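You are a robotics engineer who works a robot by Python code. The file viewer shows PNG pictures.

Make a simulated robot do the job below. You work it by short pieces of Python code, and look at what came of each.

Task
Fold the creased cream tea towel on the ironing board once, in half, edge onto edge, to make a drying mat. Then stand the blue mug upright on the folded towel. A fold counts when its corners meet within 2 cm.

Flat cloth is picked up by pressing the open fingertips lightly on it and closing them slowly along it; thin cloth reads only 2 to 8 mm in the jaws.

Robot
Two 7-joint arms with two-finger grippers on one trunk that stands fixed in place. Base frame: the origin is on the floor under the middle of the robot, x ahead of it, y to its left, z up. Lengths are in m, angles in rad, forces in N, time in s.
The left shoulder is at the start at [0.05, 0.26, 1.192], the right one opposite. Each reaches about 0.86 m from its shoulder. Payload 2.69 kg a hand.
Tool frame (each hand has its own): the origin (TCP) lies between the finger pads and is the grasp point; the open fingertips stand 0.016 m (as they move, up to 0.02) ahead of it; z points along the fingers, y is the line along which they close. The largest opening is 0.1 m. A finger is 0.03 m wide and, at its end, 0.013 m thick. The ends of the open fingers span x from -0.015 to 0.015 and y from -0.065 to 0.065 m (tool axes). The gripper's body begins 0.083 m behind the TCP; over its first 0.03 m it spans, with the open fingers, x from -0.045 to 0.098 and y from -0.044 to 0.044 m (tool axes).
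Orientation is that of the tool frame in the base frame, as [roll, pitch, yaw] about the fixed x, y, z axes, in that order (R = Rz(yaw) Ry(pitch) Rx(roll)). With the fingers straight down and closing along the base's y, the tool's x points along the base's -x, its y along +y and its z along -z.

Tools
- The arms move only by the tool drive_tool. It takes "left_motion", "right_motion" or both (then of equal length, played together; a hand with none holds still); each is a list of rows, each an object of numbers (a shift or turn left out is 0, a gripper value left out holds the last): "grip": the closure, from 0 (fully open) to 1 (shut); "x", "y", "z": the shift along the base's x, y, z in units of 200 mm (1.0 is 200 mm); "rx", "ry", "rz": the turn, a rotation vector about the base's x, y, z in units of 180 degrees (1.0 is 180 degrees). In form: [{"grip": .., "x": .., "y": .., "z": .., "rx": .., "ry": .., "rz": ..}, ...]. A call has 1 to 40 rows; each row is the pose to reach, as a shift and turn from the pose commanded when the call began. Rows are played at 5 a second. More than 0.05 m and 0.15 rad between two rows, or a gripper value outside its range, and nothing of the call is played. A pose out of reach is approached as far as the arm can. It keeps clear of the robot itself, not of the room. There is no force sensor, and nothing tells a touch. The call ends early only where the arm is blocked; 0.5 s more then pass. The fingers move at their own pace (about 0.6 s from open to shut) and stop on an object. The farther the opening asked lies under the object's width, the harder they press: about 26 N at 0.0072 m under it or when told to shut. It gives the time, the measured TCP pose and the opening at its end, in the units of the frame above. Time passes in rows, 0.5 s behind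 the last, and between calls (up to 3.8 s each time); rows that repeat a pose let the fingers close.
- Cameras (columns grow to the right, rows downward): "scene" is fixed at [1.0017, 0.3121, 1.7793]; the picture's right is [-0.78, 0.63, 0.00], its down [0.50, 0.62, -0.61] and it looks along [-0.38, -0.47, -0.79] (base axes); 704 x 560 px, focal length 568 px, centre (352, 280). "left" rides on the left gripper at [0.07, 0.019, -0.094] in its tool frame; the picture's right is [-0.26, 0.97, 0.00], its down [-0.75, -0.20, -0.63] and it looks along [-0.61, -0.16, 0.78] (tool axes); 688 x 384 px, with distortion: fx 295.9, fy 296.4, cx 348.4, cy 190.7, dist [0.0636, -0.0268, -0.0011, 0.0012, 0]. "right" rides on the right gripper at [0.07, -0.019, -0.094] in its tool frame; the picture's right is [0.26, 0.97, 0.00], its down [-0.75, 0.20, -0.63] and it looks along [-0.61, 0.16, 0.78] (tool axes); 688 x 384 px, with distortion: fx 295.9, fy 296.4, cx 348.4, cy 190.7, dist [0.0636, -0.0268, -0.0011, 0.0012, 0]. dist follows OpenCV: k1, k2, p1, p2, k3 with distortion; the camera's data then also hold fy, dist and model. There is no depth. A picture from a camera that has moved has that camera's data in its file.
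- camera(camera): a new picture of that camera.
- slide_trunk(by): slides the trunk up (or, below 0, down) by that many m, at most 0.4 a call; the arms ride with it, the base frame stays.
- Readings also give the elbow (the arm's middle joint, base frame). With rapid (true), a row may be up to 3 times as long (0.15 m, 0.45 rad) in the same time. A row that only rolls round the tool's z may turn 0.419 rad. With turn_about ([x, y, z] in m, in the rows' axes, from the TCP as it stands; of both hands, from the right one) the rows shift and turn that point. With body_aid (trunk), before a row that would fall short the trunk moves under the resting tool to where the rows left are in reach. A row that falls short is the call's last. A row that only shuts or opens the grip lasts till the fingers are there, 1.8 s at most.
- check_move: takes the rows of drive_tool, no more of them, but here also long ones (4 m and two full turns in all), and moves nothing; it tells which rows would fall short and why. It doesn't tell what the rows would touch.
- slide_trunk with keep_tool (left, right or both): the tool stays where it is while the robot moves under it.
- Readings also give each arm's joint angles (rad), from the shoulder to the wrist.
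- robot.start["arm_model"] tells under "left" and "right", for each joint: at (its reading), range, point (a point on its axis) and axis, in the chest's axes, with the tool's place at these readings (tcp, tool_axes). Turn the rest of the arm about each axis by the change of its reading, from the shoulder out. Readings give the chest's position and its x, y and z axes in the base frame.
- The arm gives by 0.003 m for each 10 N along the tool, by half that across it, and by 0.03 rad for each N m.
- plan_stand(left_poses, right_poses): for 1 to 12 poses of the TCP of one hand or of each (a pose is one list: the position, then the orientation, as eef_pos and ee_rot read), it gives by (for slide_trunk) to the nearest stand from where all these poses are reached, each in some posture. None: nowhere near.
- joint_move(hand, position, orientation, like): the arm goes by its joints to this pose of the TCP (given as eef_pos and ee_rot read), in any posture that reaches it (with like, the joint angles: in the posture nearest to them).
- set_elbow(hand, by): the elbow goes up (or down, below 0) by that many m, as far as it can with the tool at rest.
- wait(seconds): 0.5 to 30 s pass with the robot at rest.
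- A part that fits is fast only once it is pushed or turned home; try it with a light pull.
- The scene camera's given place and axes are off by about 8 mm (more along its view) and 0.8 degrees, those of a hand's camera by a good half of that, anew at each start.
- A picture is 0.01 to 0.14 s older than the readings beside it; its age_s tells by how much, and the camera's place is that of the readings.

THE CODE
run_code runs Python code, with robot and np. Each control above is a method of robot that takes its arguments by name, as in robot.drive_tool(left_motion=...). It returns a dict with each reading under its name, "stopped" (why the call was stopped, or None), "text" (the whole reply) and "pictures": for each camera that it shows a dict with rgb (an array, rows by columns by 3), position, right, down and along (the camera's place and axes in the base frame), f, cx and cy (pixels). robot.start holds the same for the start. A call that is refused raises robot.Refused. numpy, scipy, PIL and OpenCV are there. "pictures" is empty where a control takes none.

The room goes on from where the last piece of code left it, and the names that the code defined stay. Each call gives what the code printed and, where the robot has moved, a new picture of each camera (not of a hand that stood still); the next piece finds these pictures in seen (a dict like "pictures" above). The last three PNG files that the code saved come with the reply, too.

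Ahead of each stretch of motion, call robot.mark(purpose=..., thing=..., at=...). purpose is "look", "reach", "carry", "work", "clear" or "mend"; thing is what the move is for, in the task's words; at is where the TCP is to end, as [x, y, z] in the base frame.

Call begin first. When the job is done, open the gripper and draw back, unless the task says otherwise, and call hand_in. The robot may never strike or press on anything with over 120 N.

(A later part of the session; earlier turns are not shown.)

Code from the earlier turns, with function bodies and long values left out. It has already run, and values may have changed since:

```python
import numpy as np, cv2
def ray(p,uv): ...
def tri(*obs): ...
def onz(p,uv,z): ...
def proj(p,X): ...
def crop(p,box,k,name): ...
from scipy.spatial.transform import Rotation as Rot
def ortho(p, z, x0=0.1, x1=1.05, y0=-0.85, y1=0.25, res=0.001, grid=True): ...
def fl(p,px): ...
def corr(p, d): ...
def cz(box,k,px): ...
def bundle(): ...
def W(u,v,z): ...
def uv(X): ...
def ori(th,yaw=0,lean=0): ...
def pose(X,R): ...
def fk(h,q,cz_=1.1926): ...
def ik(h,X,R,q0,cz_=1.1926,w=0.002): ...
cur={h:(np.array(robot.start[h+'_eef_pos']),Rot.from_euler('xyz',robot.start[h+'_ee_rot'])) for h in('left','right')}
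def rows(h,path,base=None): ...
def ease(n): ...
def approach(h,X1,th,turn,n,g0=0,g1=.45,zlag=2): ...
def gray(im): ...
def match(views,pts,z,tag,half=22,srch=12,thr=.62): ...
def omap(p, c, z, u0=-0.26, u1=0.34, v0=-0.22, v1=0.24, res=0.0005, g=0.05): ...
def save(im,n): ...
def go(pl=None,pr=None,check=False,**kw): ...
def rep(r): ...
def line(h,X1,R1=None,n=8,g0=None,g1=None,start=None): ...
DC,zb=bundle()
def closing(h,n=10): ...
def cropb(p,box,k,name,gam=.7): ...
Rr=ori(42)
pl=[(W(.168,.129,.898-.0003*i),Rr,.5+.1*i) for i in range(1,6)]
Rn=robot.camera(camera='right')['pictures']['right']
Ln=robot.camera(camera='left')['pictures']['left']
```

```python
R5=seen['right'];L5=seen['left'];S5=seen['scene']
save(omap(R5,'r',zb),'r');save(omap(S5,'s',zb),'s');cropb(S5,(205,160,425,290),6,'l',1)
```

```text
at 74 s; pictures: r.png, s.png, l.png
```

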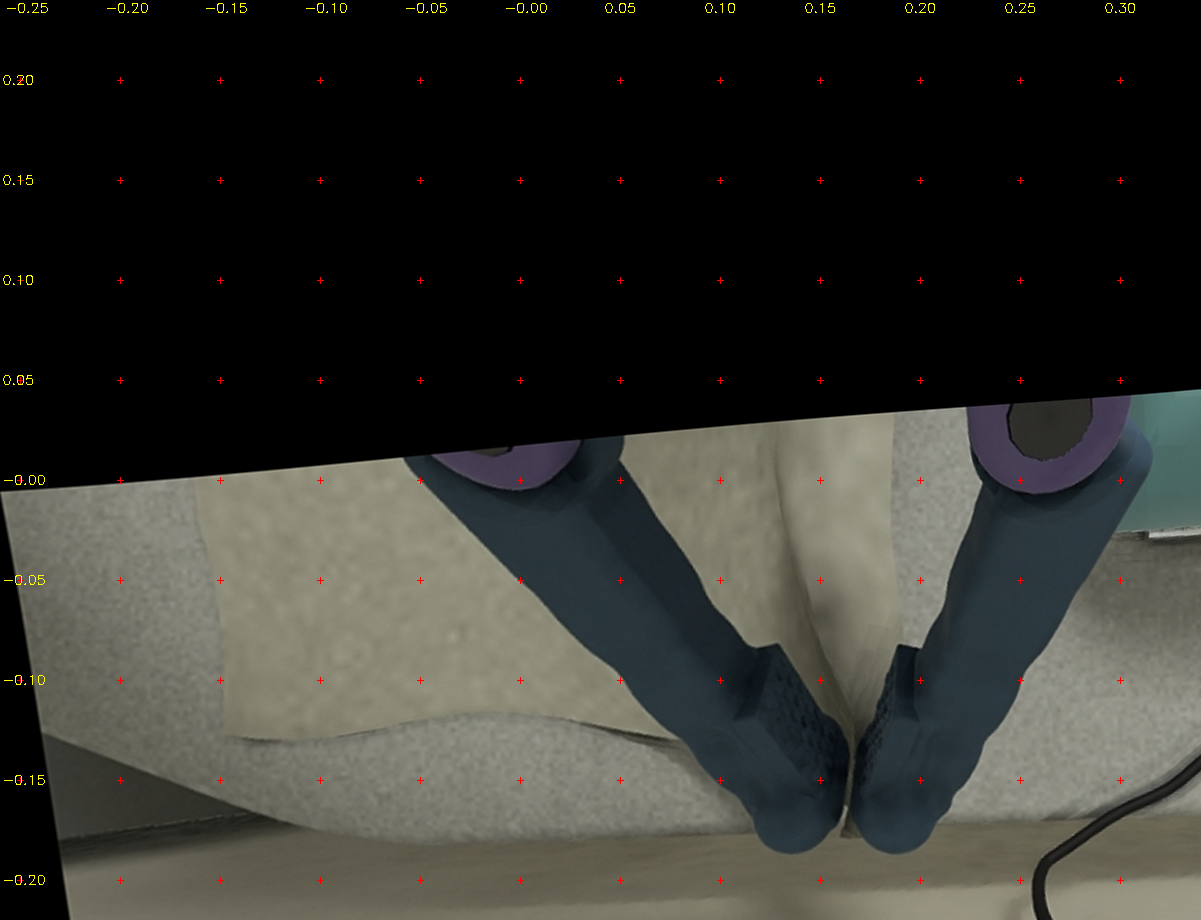

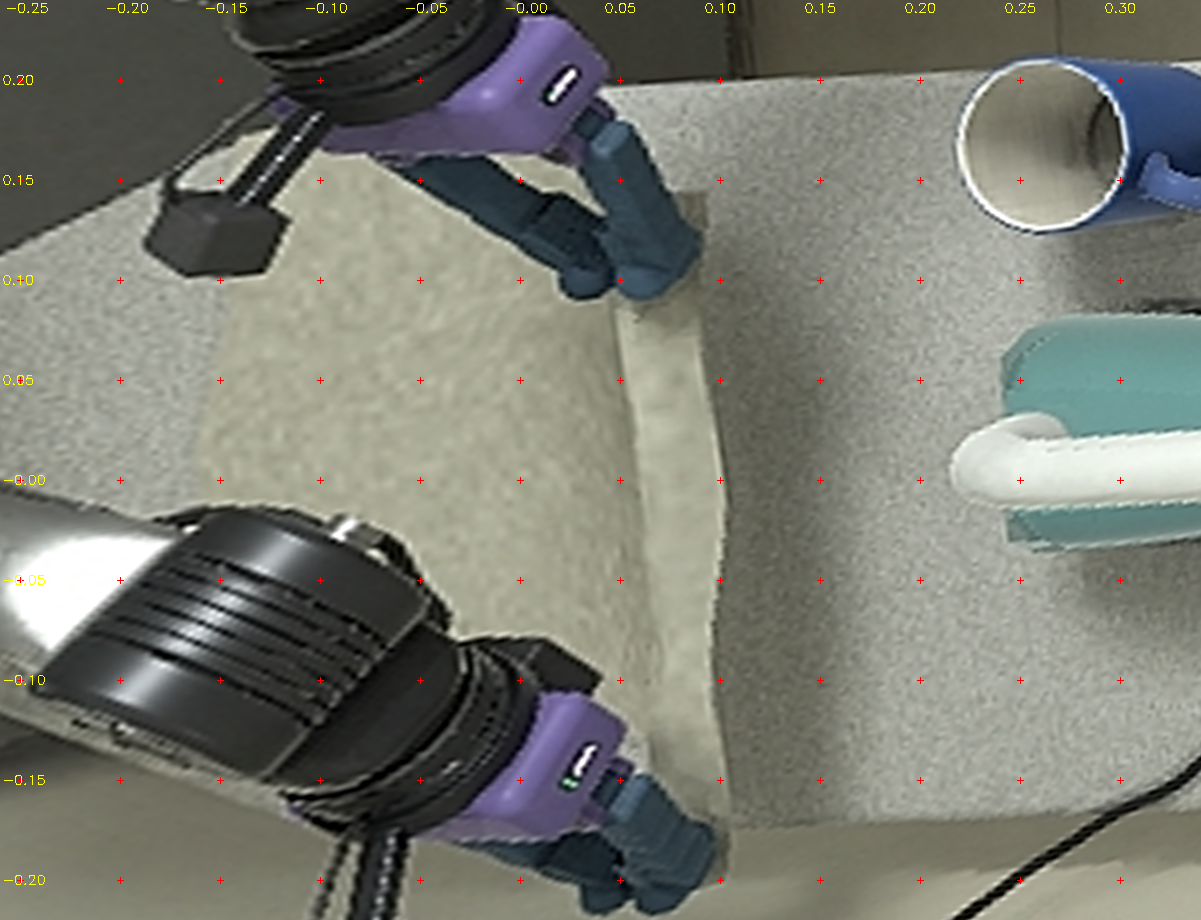

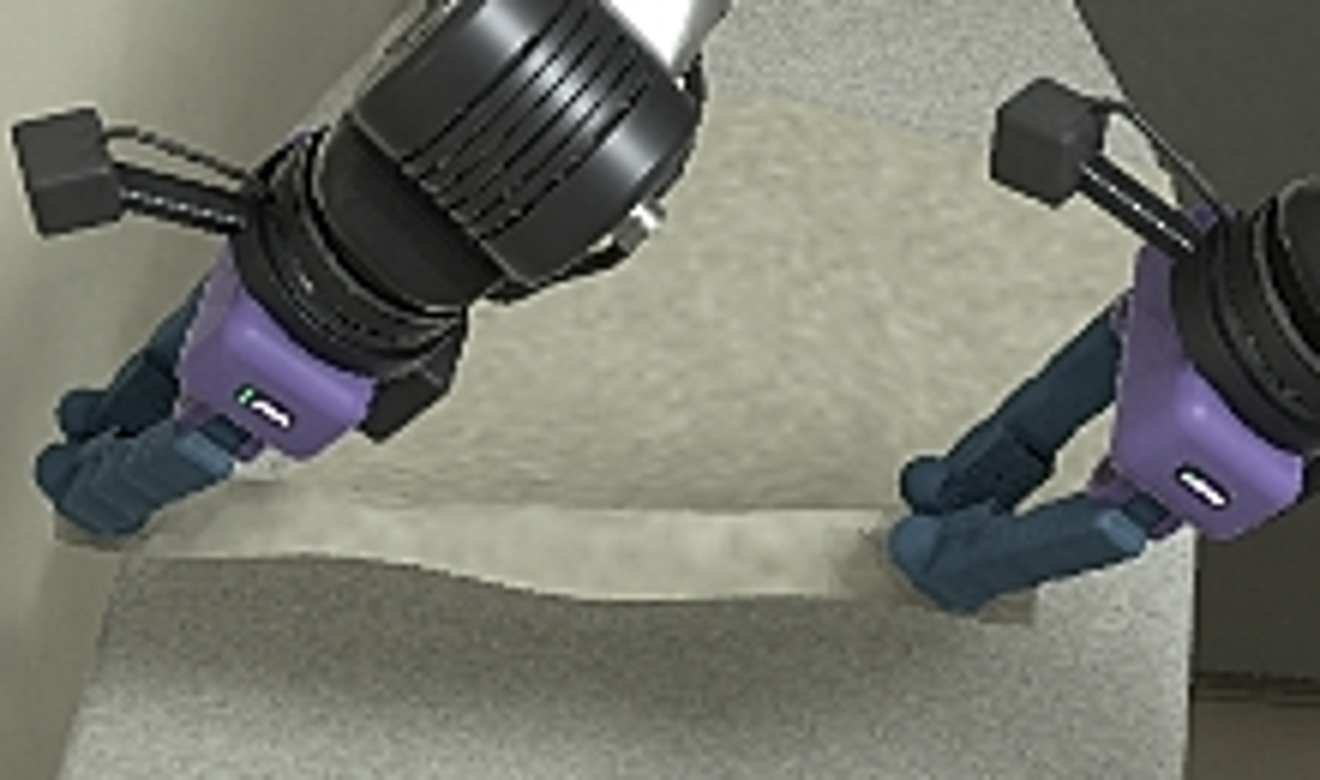

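```python
pl=line('left',W(.214,.137,1.162),n=9);pr=line('right',W(.231,-.119,1.162),n=9)
way=[(.01,1.085),(-.08,1.0),(-.17,.91),(-.19,.91)]
t=robot.check_move(left_motion=rows('left',pl+[(W(.214+a,.137,z),Rr,None) for a,z in way]),right_motion=rows('right',pr+[(W(.231+a,-.119,z),Rr,None) for a,z in way]))['text'];print(t)
if t.startswith('every'):
    robot.mark(purpose='work',thing='cream tea towel',at=[float(a) for a in W(.214,.137,1.162)])
    r=go(pl,pr)
```

```text
every row is in reach
t 80.1 stopped None chest [-0.0002, 0.0006, 1.1884]
left uvz [0.2137 0.1367 1.164 ] err [-0.0003 -0.0003  0.002 ] rot err uvz [-0.005   0.0012 -0.0026] w 0.002 [1.819, 0.005, -1.517, 1.258, -1.691, 1.035, 0.517]
right uvz [ 0.2316 -0.119   1.1635] err [0.0006 0.     0.0015] rot err uvz [-0.003   0.0004  0.0011] w 0.001 [1.705, 0.26, -1.347, 0.628, -2.379, 1.52, 1.121]
at 80 s; pictures: scene, right, left
```

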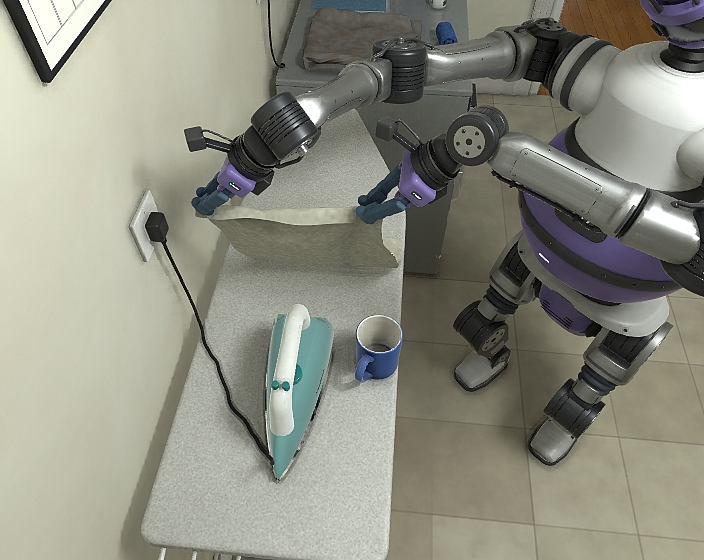

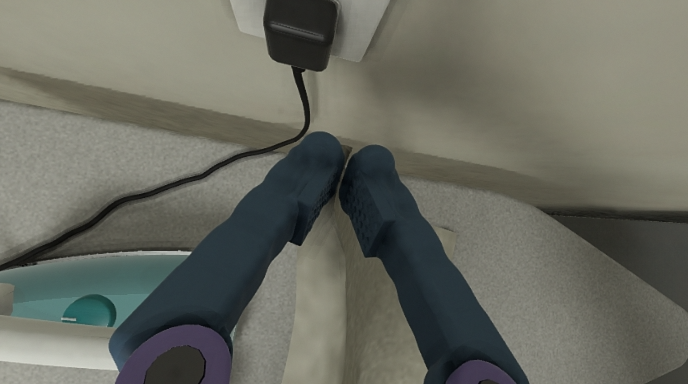

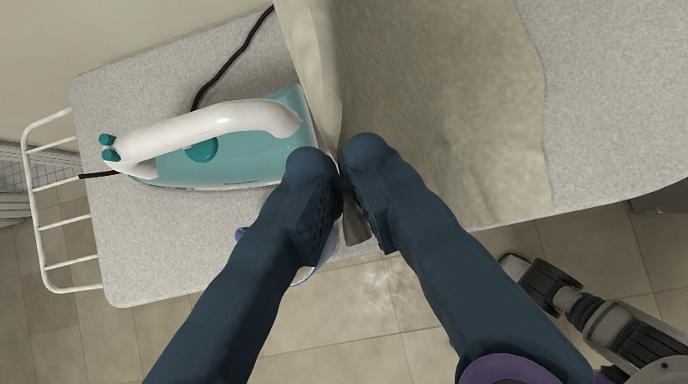

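```python
R6=seen['right'];L6=seen['left'];S6=seen['scene']
bx=dict(u0=-.1,u1=.35)
save(omap(R6,'r',zb,**bx),'r');save(omap(L6,'l',zb,**bx),'l');cropb(S6,(185,170,425,290),5,'s',1)
```

```text
at 80 s; pictures: r.png, l.png, s.png
```

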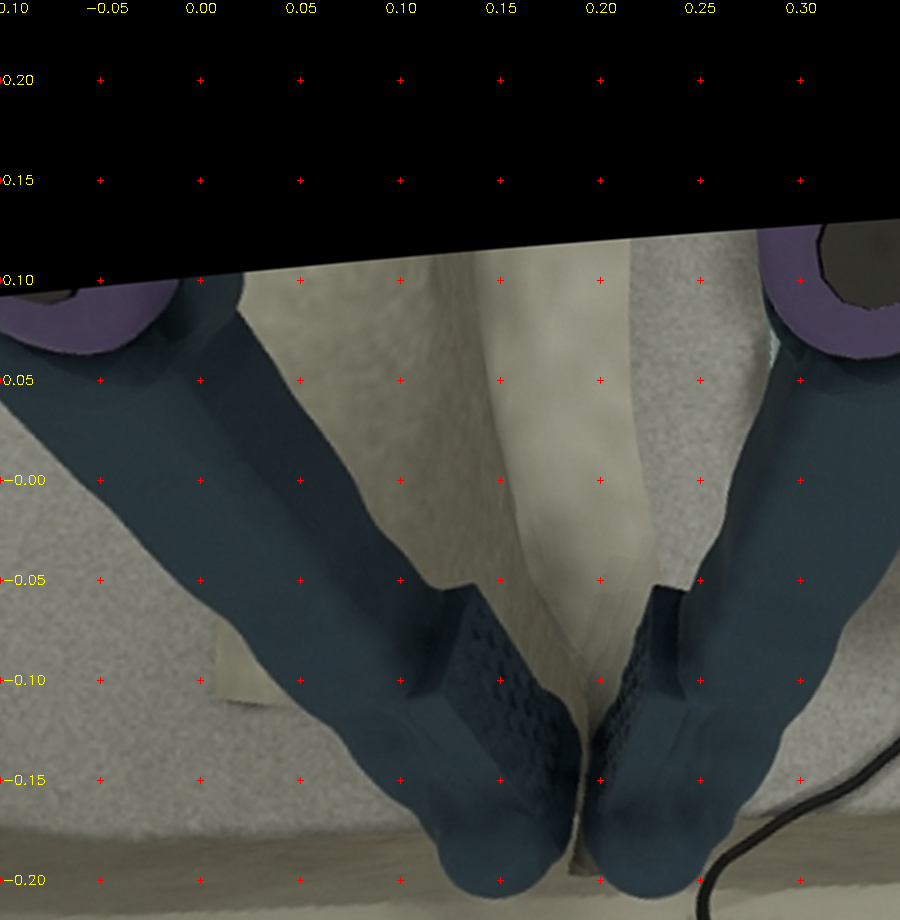

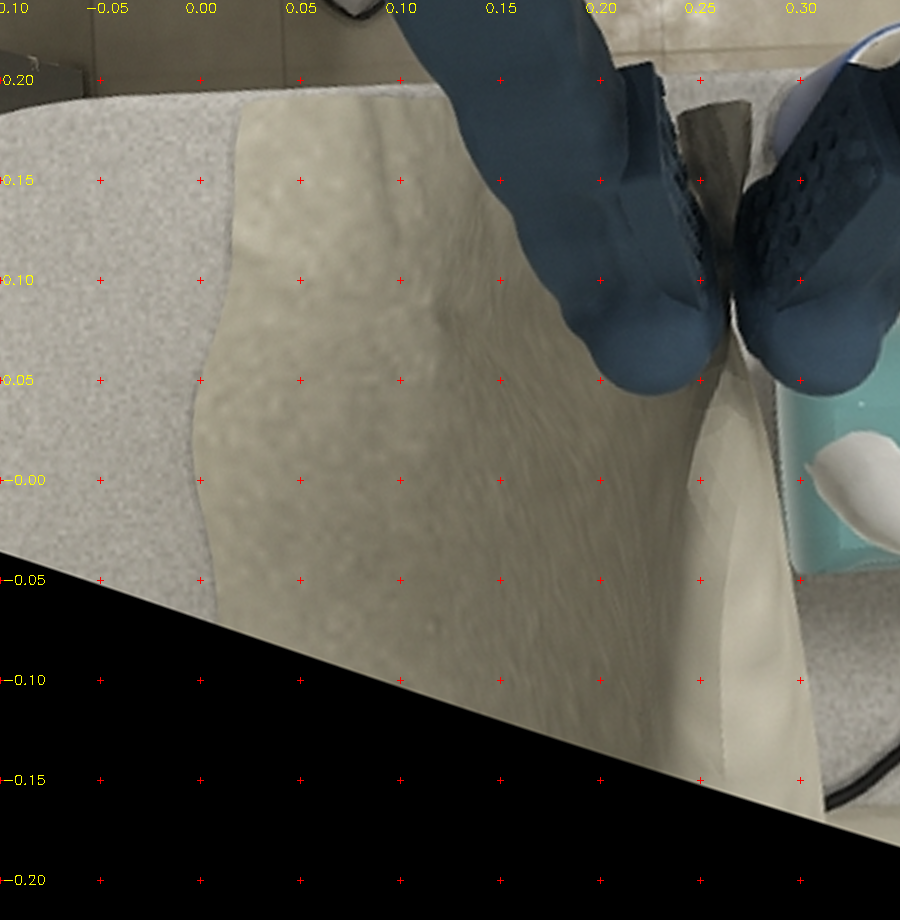

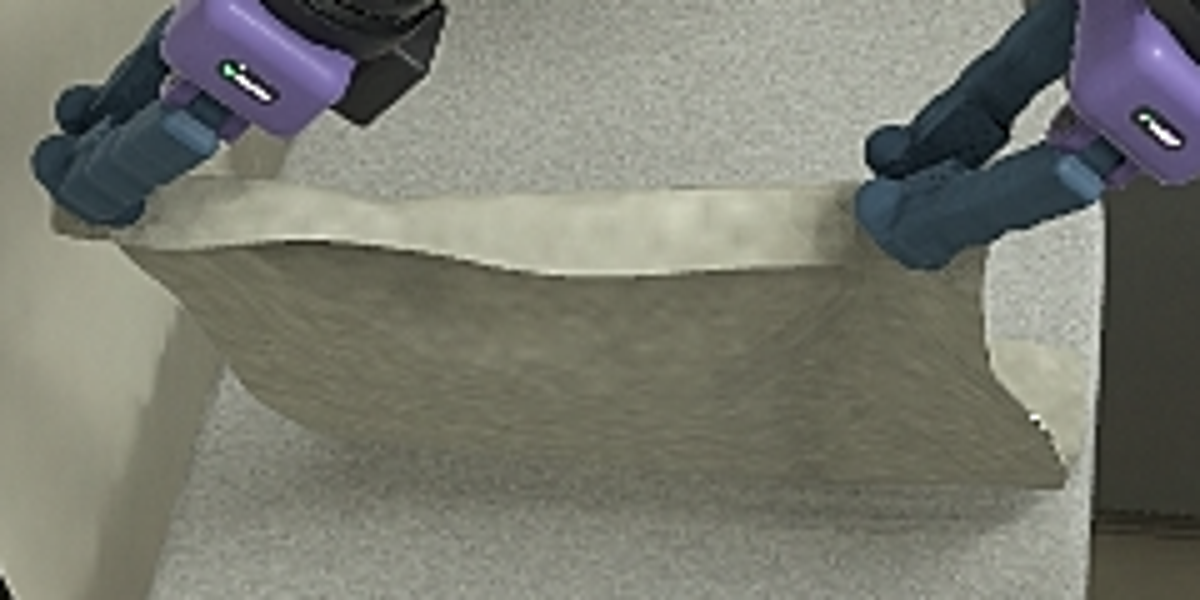

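```python
from scipy.interpolate import CubicSpline
Cn=np.array([.020,.189]);Dn=np.array([.008,-.110])
def hand(h,a,hh,ax=np.radians(-2.7)):
    e=np.array([np.cos(ax),np.sin(ax)]);n=np.array([-e[1],e[0]])
    p=(Cn+e*(a+.002)-.022*n) if h=='left' else (Dn+e*(a-.002)+.021*n)
    return W(p[0],p[1],.891+hh)
def spline(h,pts,n,R1=None,g=None):
    X0,R0=cur[h];Pn=np.array([X0]+list(pts));return Pn
def through(Pn,n,t=None):
    if t is None: t=np.r_[0,np.cumsum(np.linalg.norm(np.diff(Pn,axis=0),axis=1))]
    return CubicSpline(t,Pn,bc_type='natural')(ease(n)*t[-1]),t
way=[(.218,.228),(.208,.19),(.178,.162),(.14,.135),(.10,.098),(.066,.056)]
n=20
PR=np.array([cur['right'][0]]+[hand('right',*w) for w in way]);PL=np.array([cur['left'][0]]+[hand('left',*w) for w in way])
XR,t=through(PR,n);XL,_=through(PL,n,t)
Rf=ori(42,yaw=-2.5);d=(Rf*Rr.inv()).as_rotvec()
Rs=[Rot.from_rotvec(d*min(1,2*s))*Rr for s in ease(n)]
pl=[(x,R,None) for x,R in zip(XL,Rs)];pr=[(x,R,None) for x,R in zip(XR,Rs)]
print(np.round([np.linalg.norm(a-b) for a,b in zip(XL,XR)],3));print(uv(XL[-1]),uv(XR[-1]))
t=robot.check_move(left_motion=rows('left',pl),right_motion=rows('right',pr))['text'];print(t)
if t.startswith('every'):
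    robot.mark(purpose='work',thing='cream tea towel',at=[float(a) for a in hand('left',.048,.015)])
    r=go(pl,pr)
```

```text
[0.256 0.256 0.256 0.256 0.256 0.256 0.256 0.256 0.256 0.256 0.256 0.256
 0.256 0.256 0.256 0.256 0.256 0.256 0.256 0.256]
[0.0869 0.1638 0.947 ] [ 0.0729 -0.092   0.947 ]
every row is in reach
t 85.2 stopped None chest [0.0, 0.0009, 1.1902]
left uvz [0.0873 0.1651 0.9476] err [0.0004 0.0013 0.0006] rot err uvz [ 0.0031  0.0018 -0.0006] w 0.002 [1.504, -0.136, -1.773, 1.484, -2.246, 0.899, 1.038]
right uvz [ 0.074  -0.0916  0.9469] err [ 0.001   0.0004 -0.0001] rot err uvz [-0.003  -0.0011  0.0042] w 0.001 [1.297, 0.859, -1.442, 1.524, -2.485, 1.478, 1.6]
at 85 s; pictures: scene, right, left
```

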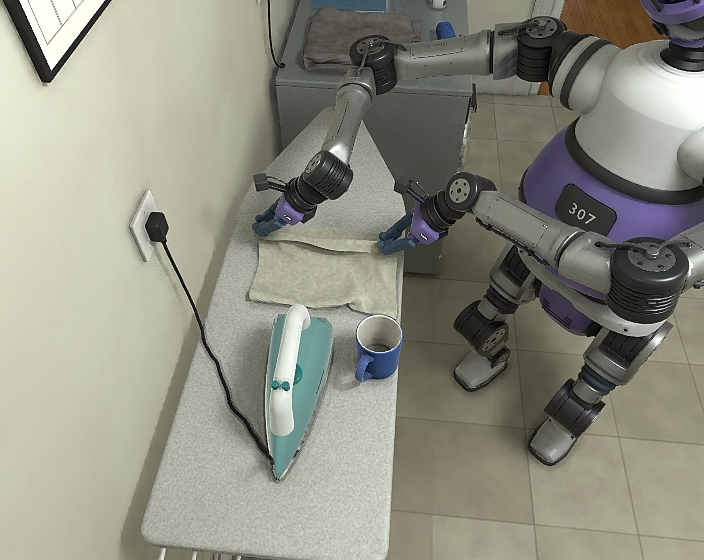

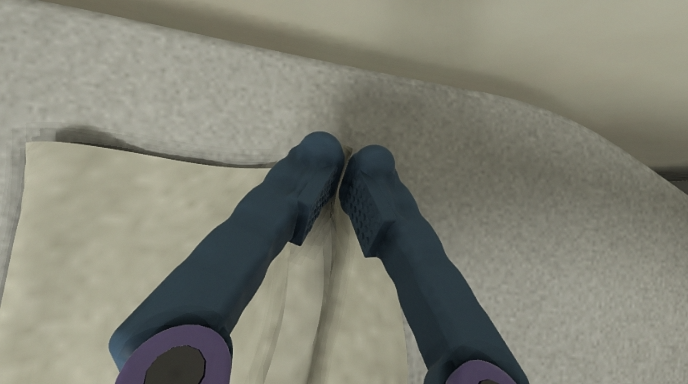

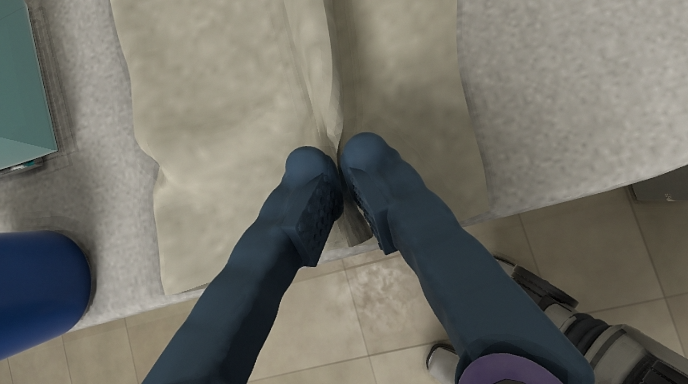

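```python
R7=seen['right'];L7=seen['left'];S7=seen['scene']
bx=dict(u0=-.1,u1=.35)
save(omap(R7,'r',zb,**bx),'r');save(omap(L7,'l',zb,**bx),'l');cropb(S7,(235,205,425,325),7,'s',1)
```

```text
at 85 s; pictures: r.png, l.png, s.png
```

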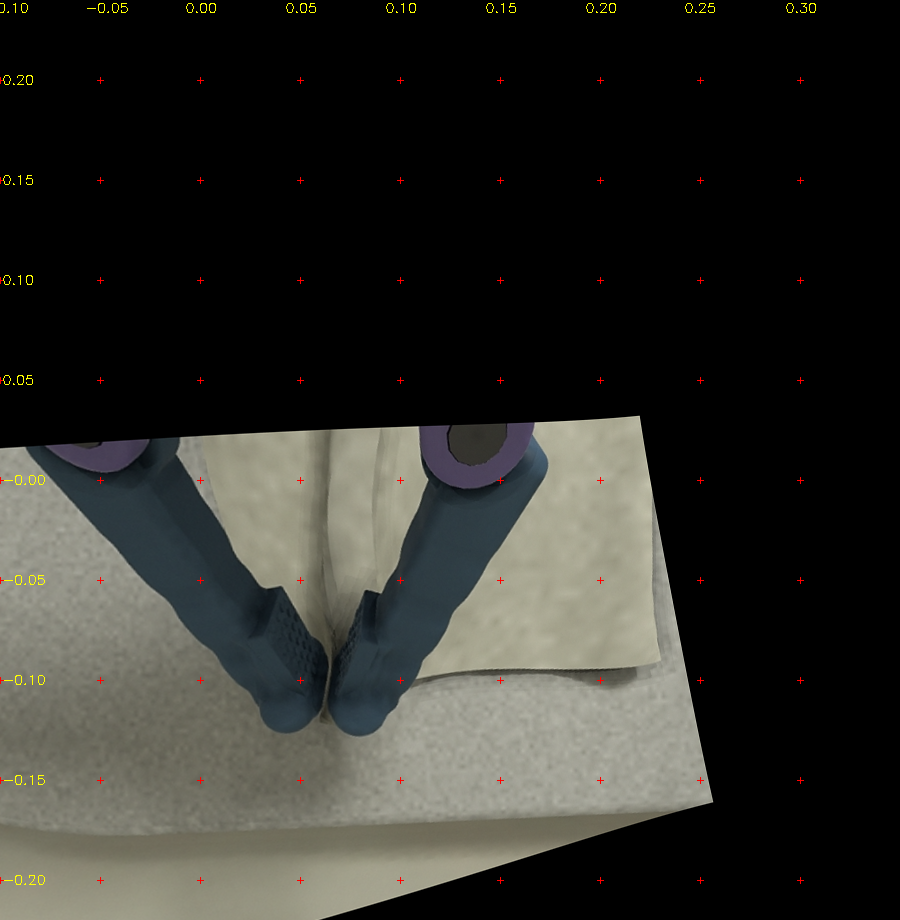

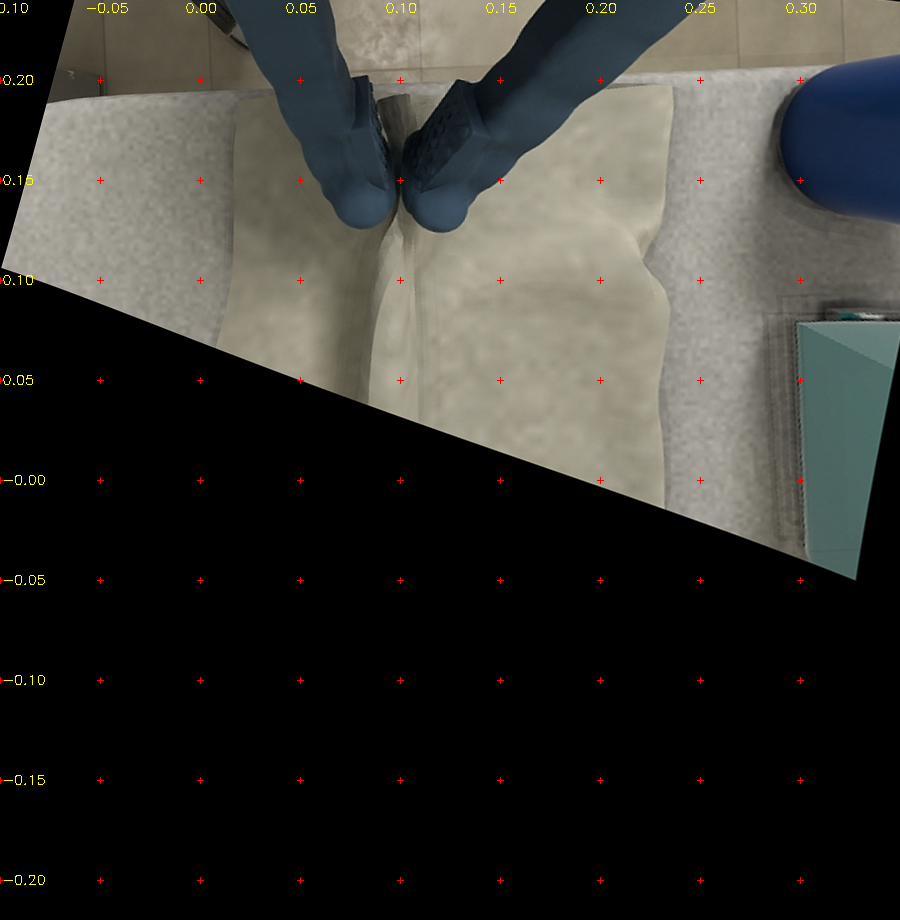

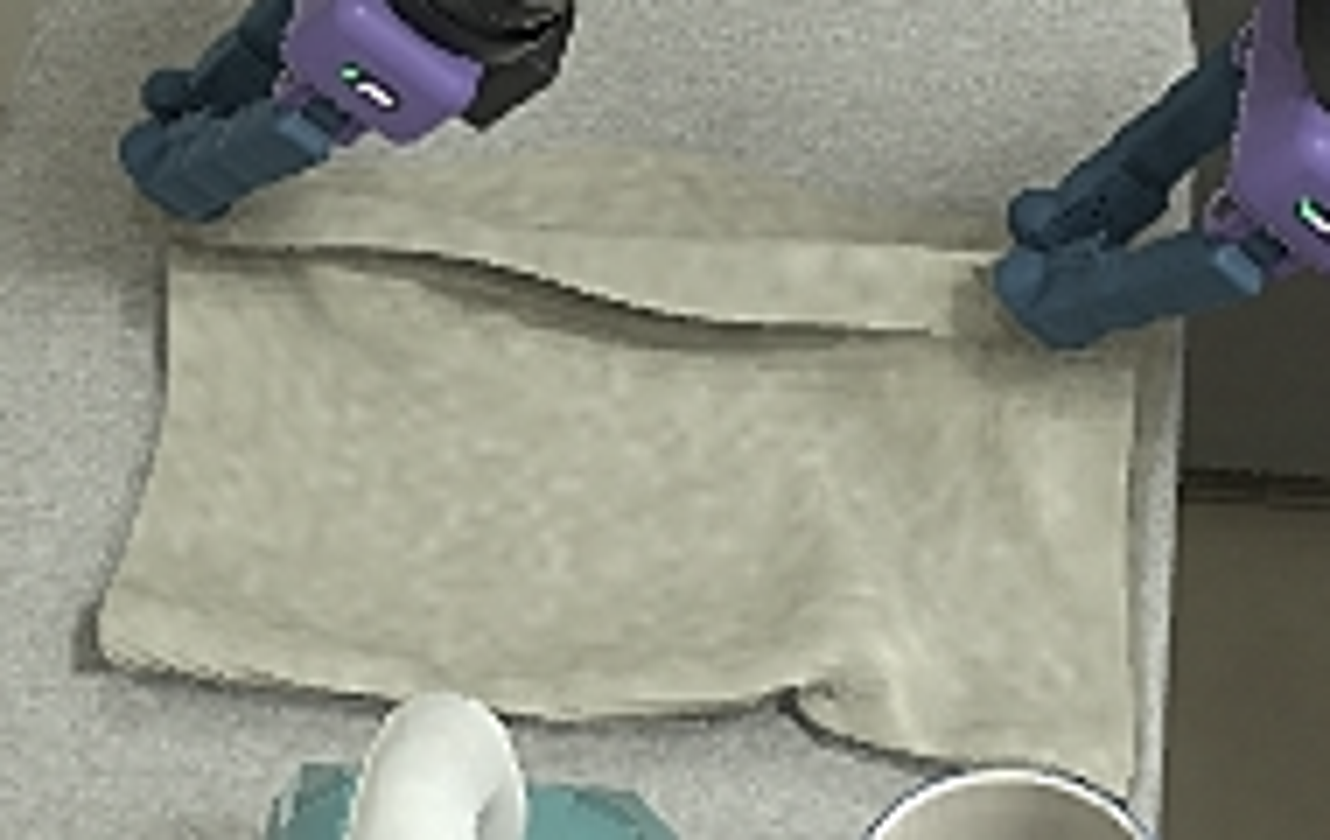

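```python
X,e=tri((corr(S7,DC['s']),cz((235,205),7,(100,640))),(corr(R7,DC['r']),(26.5,143)));print('crease end',uv(X),e)
way=[(.052,.036),(.046,.0175)];n=6
XR,t=through(np.array([cur['right'][0]]+[hand('right',*w) for w in way]),n)
XL,_=through(np.array([cur['left'][0]]+[hand('left',*w) for w in way]),n,t)
robot.mark(purpose='work',thing='cream tea towel',at=[float(a) for a in XL[-1]])
r=go([(x,Rf,None) for x in XL],[(x,Rf,None) for x in XR])
```

```text
crease end [ 0.2201 -0.0906  0.8966] [0.0016, 0.0016]
t 86.8 stopped None chest [0.0002, 0.0009, 1.1902]
left uvz [0.0679 0.1635 0.9109] err [ 0.001  -0.0013  0.0024] rot err uvz [ 0.0031  0.0018 -0.0006] w 0.002 [1.424, -0.187, -1.815, 1.436, -2.339, 0.883, 1.087]
right uvz [ 0.0528 -0.091   0.9084] err [-0.0001  0.0001 -0.0001] rot err uvz [-0.0029  0.0006  0.0027] w 0.001 [1.223, 0.895, -1.459, 1.545, -2.531, 1.415, 1.648]
at 87 s; pictures: scene, right, left
```

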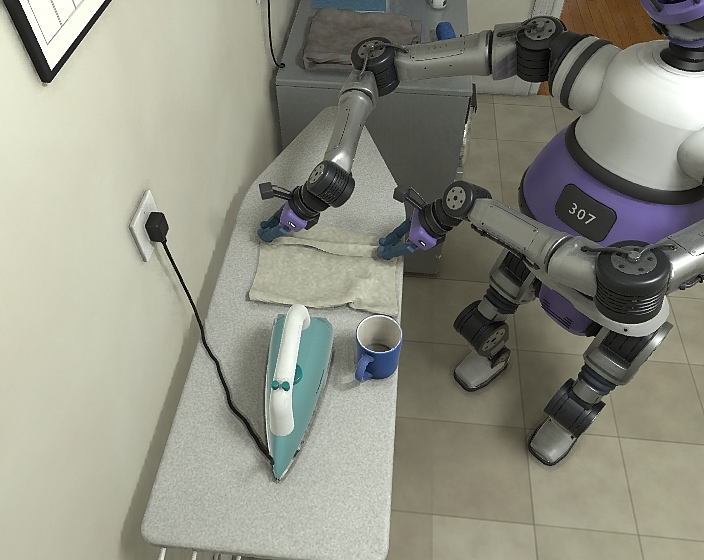

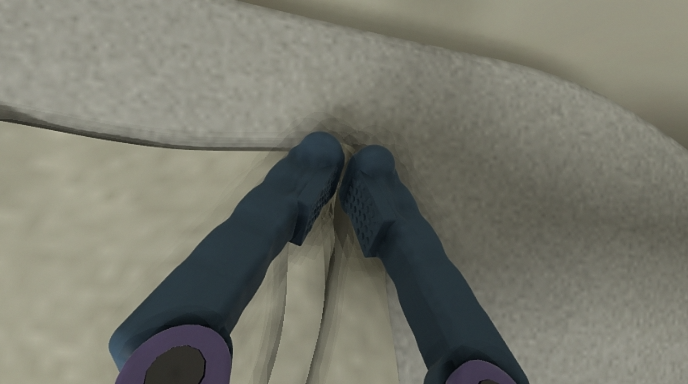

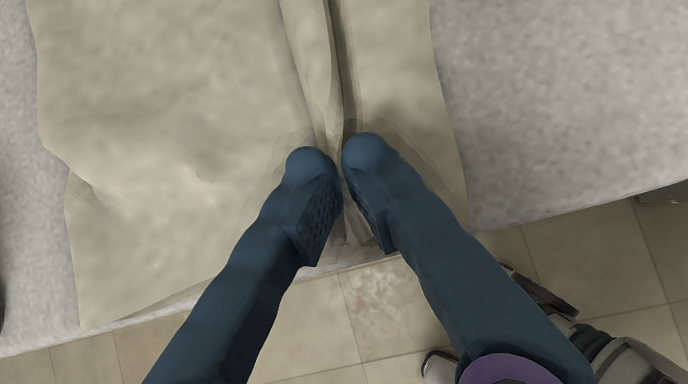

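```python
R8=seen['right'];L8=seen['left'];S8=seen['scene']
b2=dict(u0=-.05,u1=.26,res=.0003,g=.025)
save(omap(R8,'r',zb+.003,v0=-.17,v1=.03,**b2),'r');save(omap(L8,'l',zb+.003,v0=.02,v1=.23,**b2),'l');cropb(S8,(235,205,425,325),7,'s',1)
```

```text
at 87 s; pictures: r.png, l.png, s.png
```

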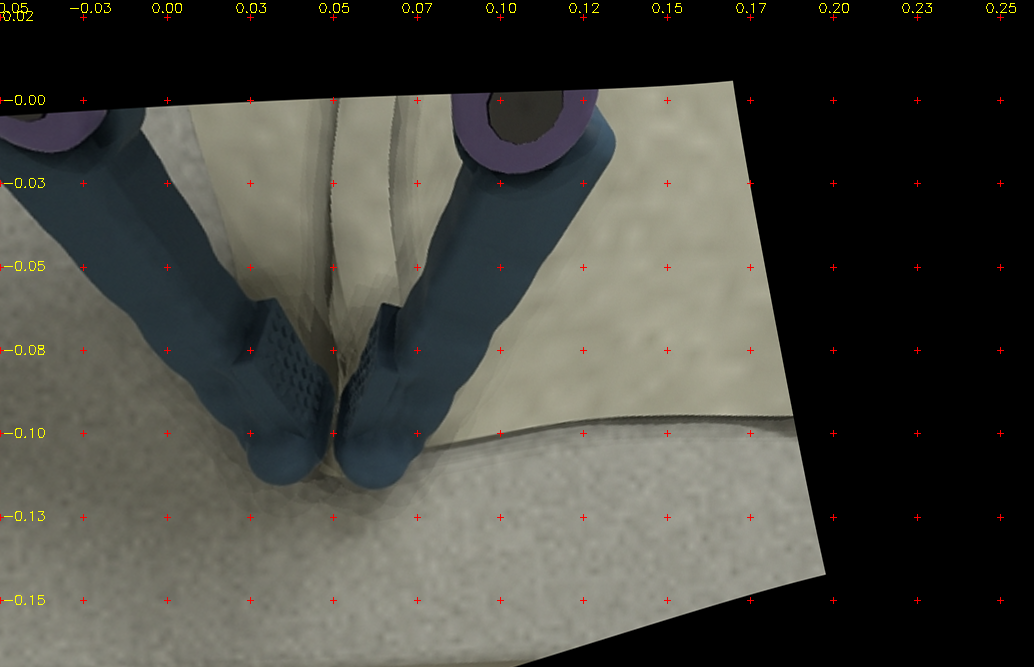

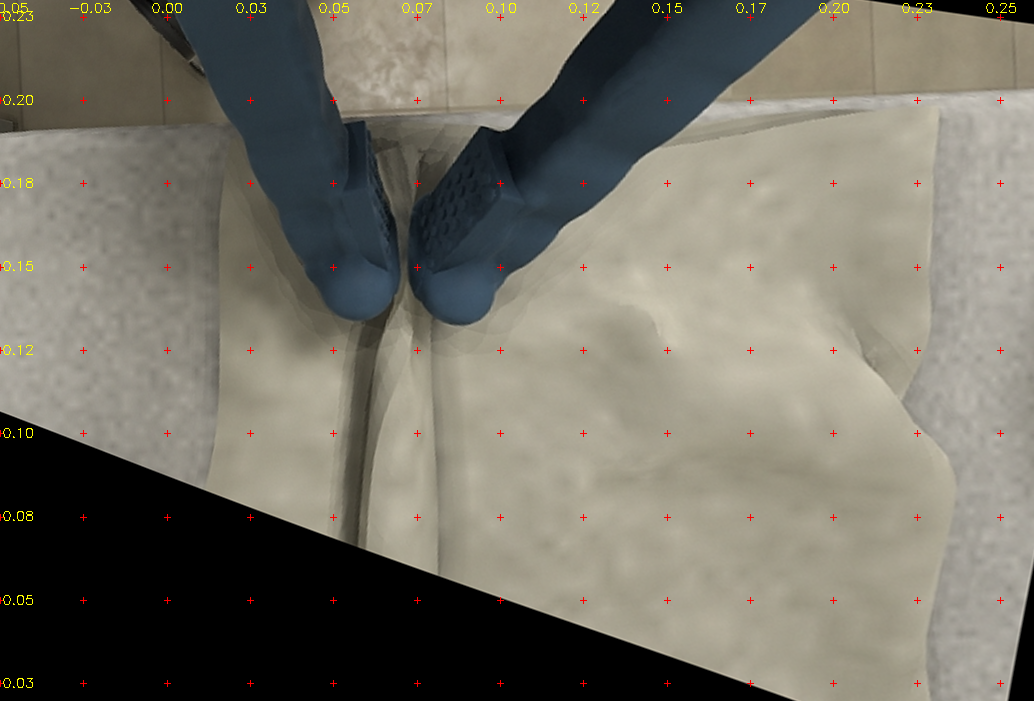

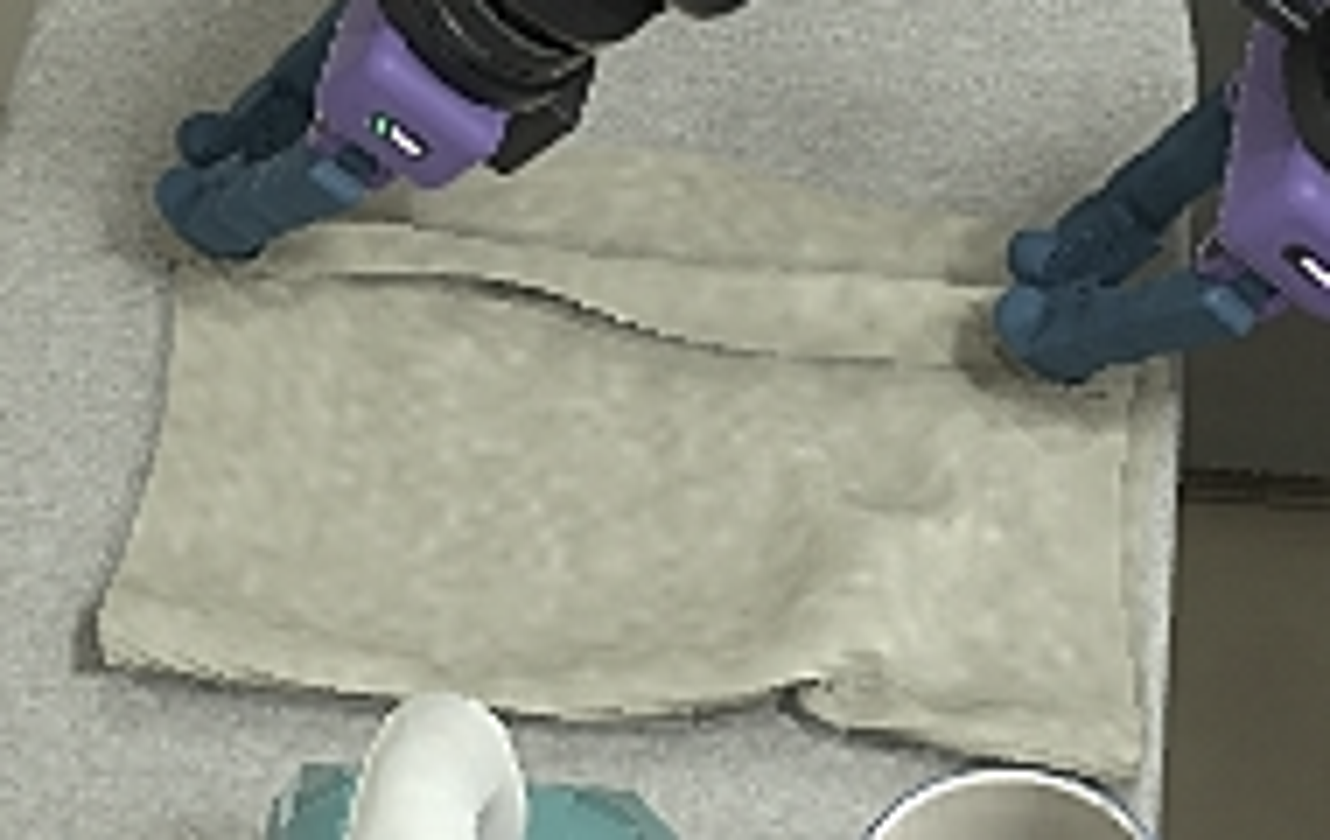

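```python
def enh(p,box,k,name,lo=1,hi=99.5):
    a=p['rgb'][box[1]:box[3],box[0]:box[2]].astype(np.float32);m=a.mean((0,1));g=a.mean(2,keepdims=True)
    a=g+(a-g)*2.5;l,h=np.percentile(g,[lo,hi]);a=np.clip((a-l)/(h-l),0,1)**.8*255
    save(cv2.resize(a.astype(np.uint8),None,fx=k,fy=k,interpolation=cv2.INTER_CUBIC),name)
enh(R8,(270,100,470,384),4,'r');enh(R7,(270,100,470,384),4,'l')
for p in(R7,R8): print(proj(corr(p,DC['r']),[W(.008,-.11,zb),W(.02,-.11,zb),W(.03,-.11,zb)]))
save(omap(S8,'s',zb+.002,u0=-.06,u1=.3,v0=-.18,v1=.22,res=.0004,g=.025),'s')
```

```text
[[423.6982 178.3218]
 [406.9978 175.2681]
 [392.8536 172.6724]]
[[422.0979 165.365 ]
 [400.6585 161.323 ]
 [382.4078 157.8597]]
at 87 s; pictures: r.png, l.png, s.png
```

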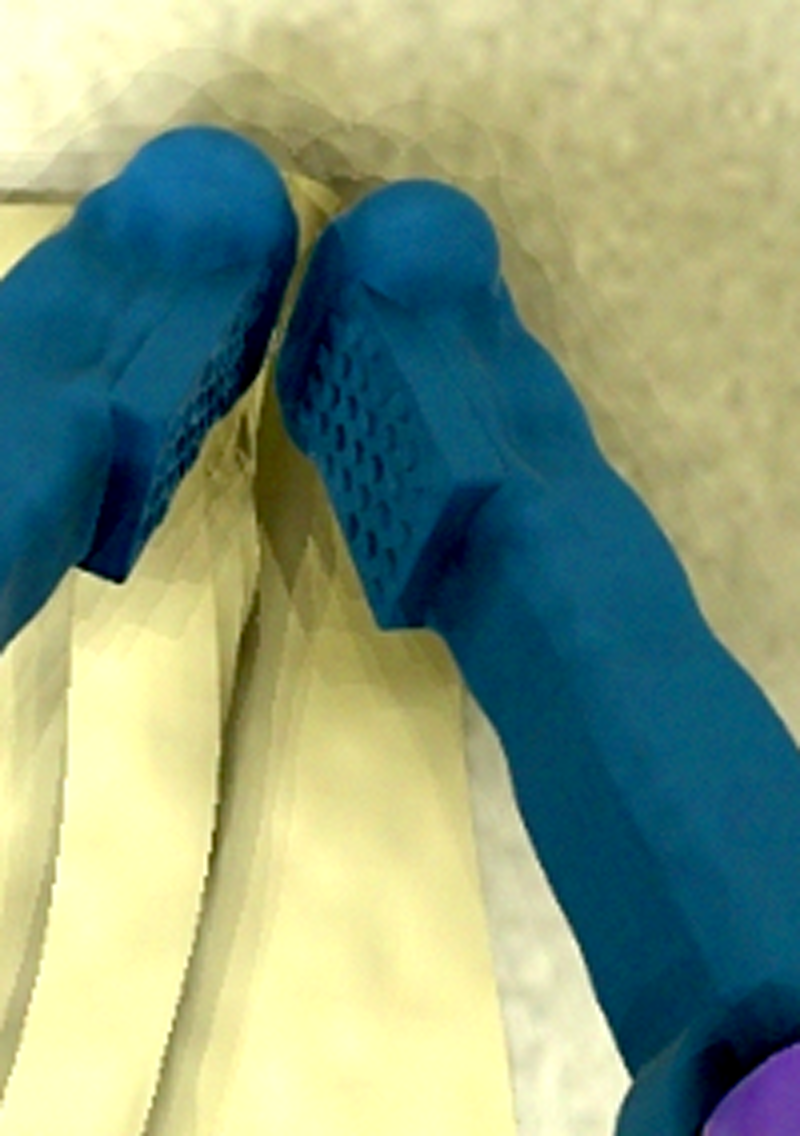

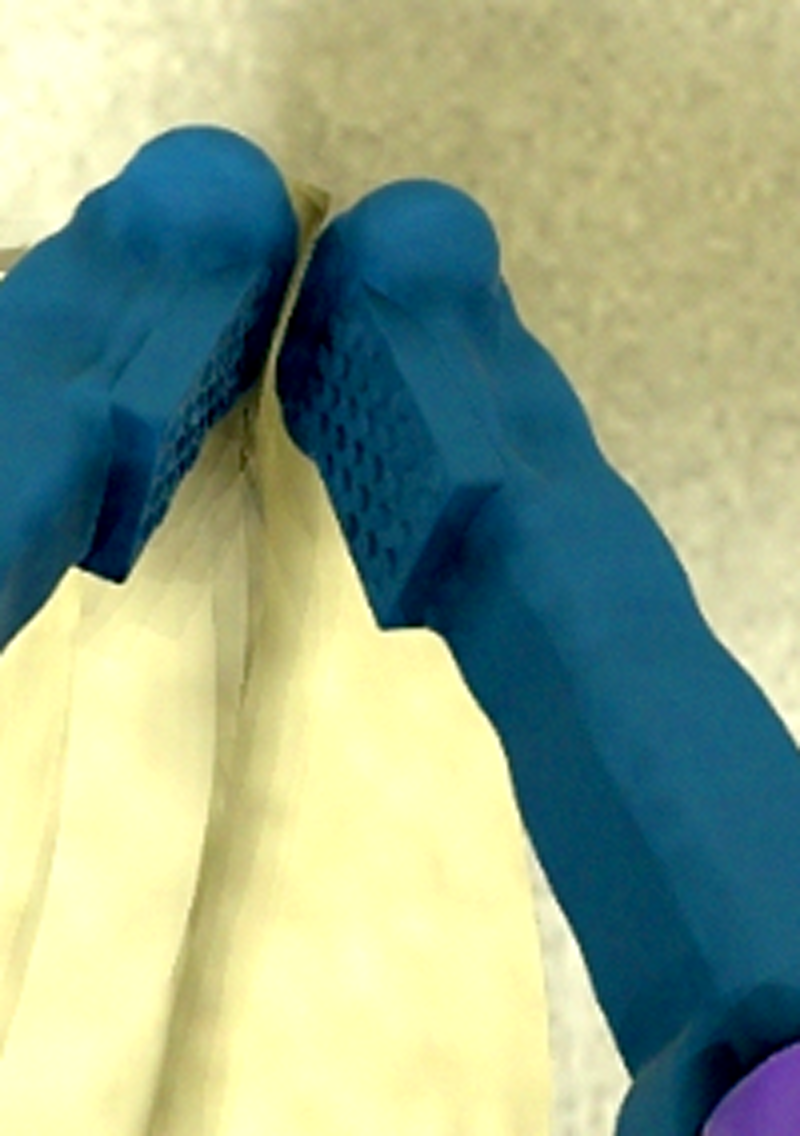

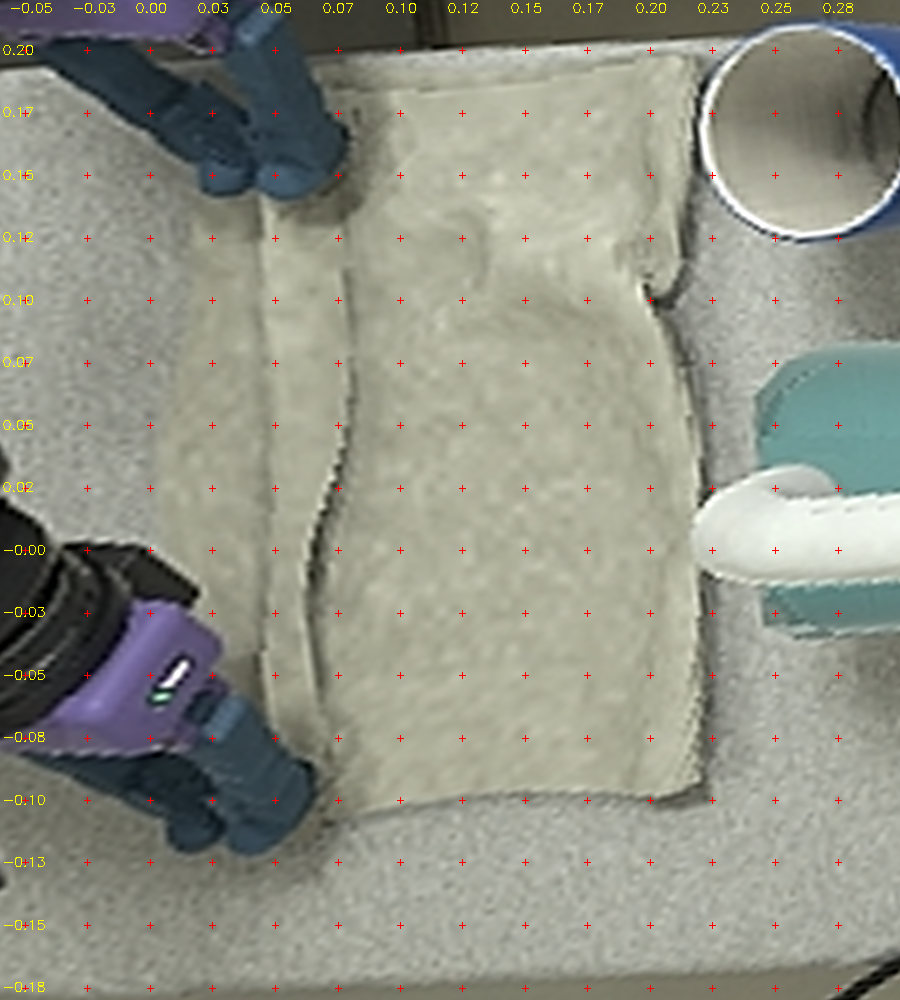

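```python
def hp_(h,u,hh): return W(u,.1645 if h=='left' else -.090,.891+hh)
way=[(.082,.05),(.14,.10),(.21,.152)];n=10
XR,t=through(np.array([cur['right'][0]]+[hp_('right',*w) for w in way]),n)
XL,_=through(np.array([cur['left'][0]]+[hp_('left',u,hh) for u,hh in((.088,.05),(.137,.10),(.202,.152))]),n,t)
Rg=ori(42,yaw=1.0);d=(Rg*Rf.inv()).as_rotvec();Rs=[Rot.from_rotvec(d*s)*Rf for s in ease(n)]
robot.mark(purpose='mend',thing='cream tea towel',at=[float(a) for a in XR[-1]])
r=go([(x,R,None) for x,R in zip(XL,Rs)],[(x,R,None) for x,R in zip(XR,Rs)])
```

```text
t 89.3 stopped None chest [0.0011, -0.0011, 1.2016]
left uvz [0.2017 0.1649 1.0439] err [-0.0003  0.0004  0.0009] rot err uvz [-0.005   0.0011  0.003 ] w 0.002 [1.628, 0.079, -1.655, 1.491, -2.004, 0.916, 0.789]
right uvz [ 0.2095 -0.0881  1.0453] err [-0.0005  0.0019  0.0023] rot err uvz [ 0.001   0.0042 -0.0047] w 0.001 [1.473, 0.459, -1.386, 1.061, -2.436, 1.522, 1.389]
at 89 s; pictures: scene, right, left
```

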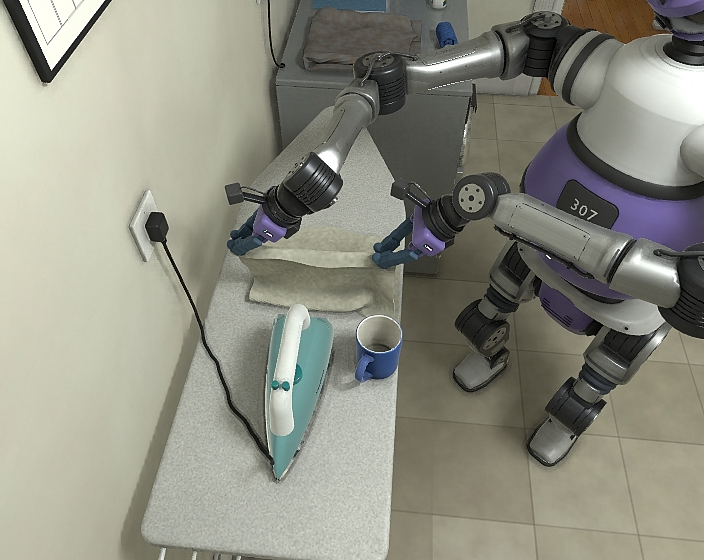

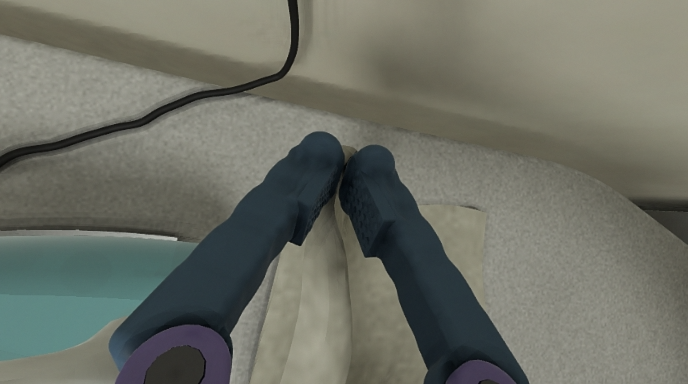

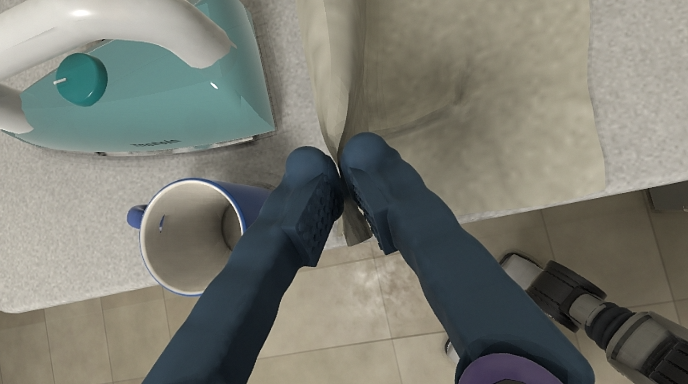

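```python
R9=seen['right'];L9=seen['left'];S9=seen['scene']
bx=dict(u0=-.06,u1=.32,res=.0004,g=.025)
save(omap(R9,'r',zb,v0=-.18,v1=.08,**bx),'r');save(omap(L9,'l',zb,v0=-.06,v1=.23,**bx),'l');save(omap(S9,'s',zb,v0=-.18,v1=.22,**bx),'s')
```

```text
at 89 s; pictures: r.png, l.png, s.png
```

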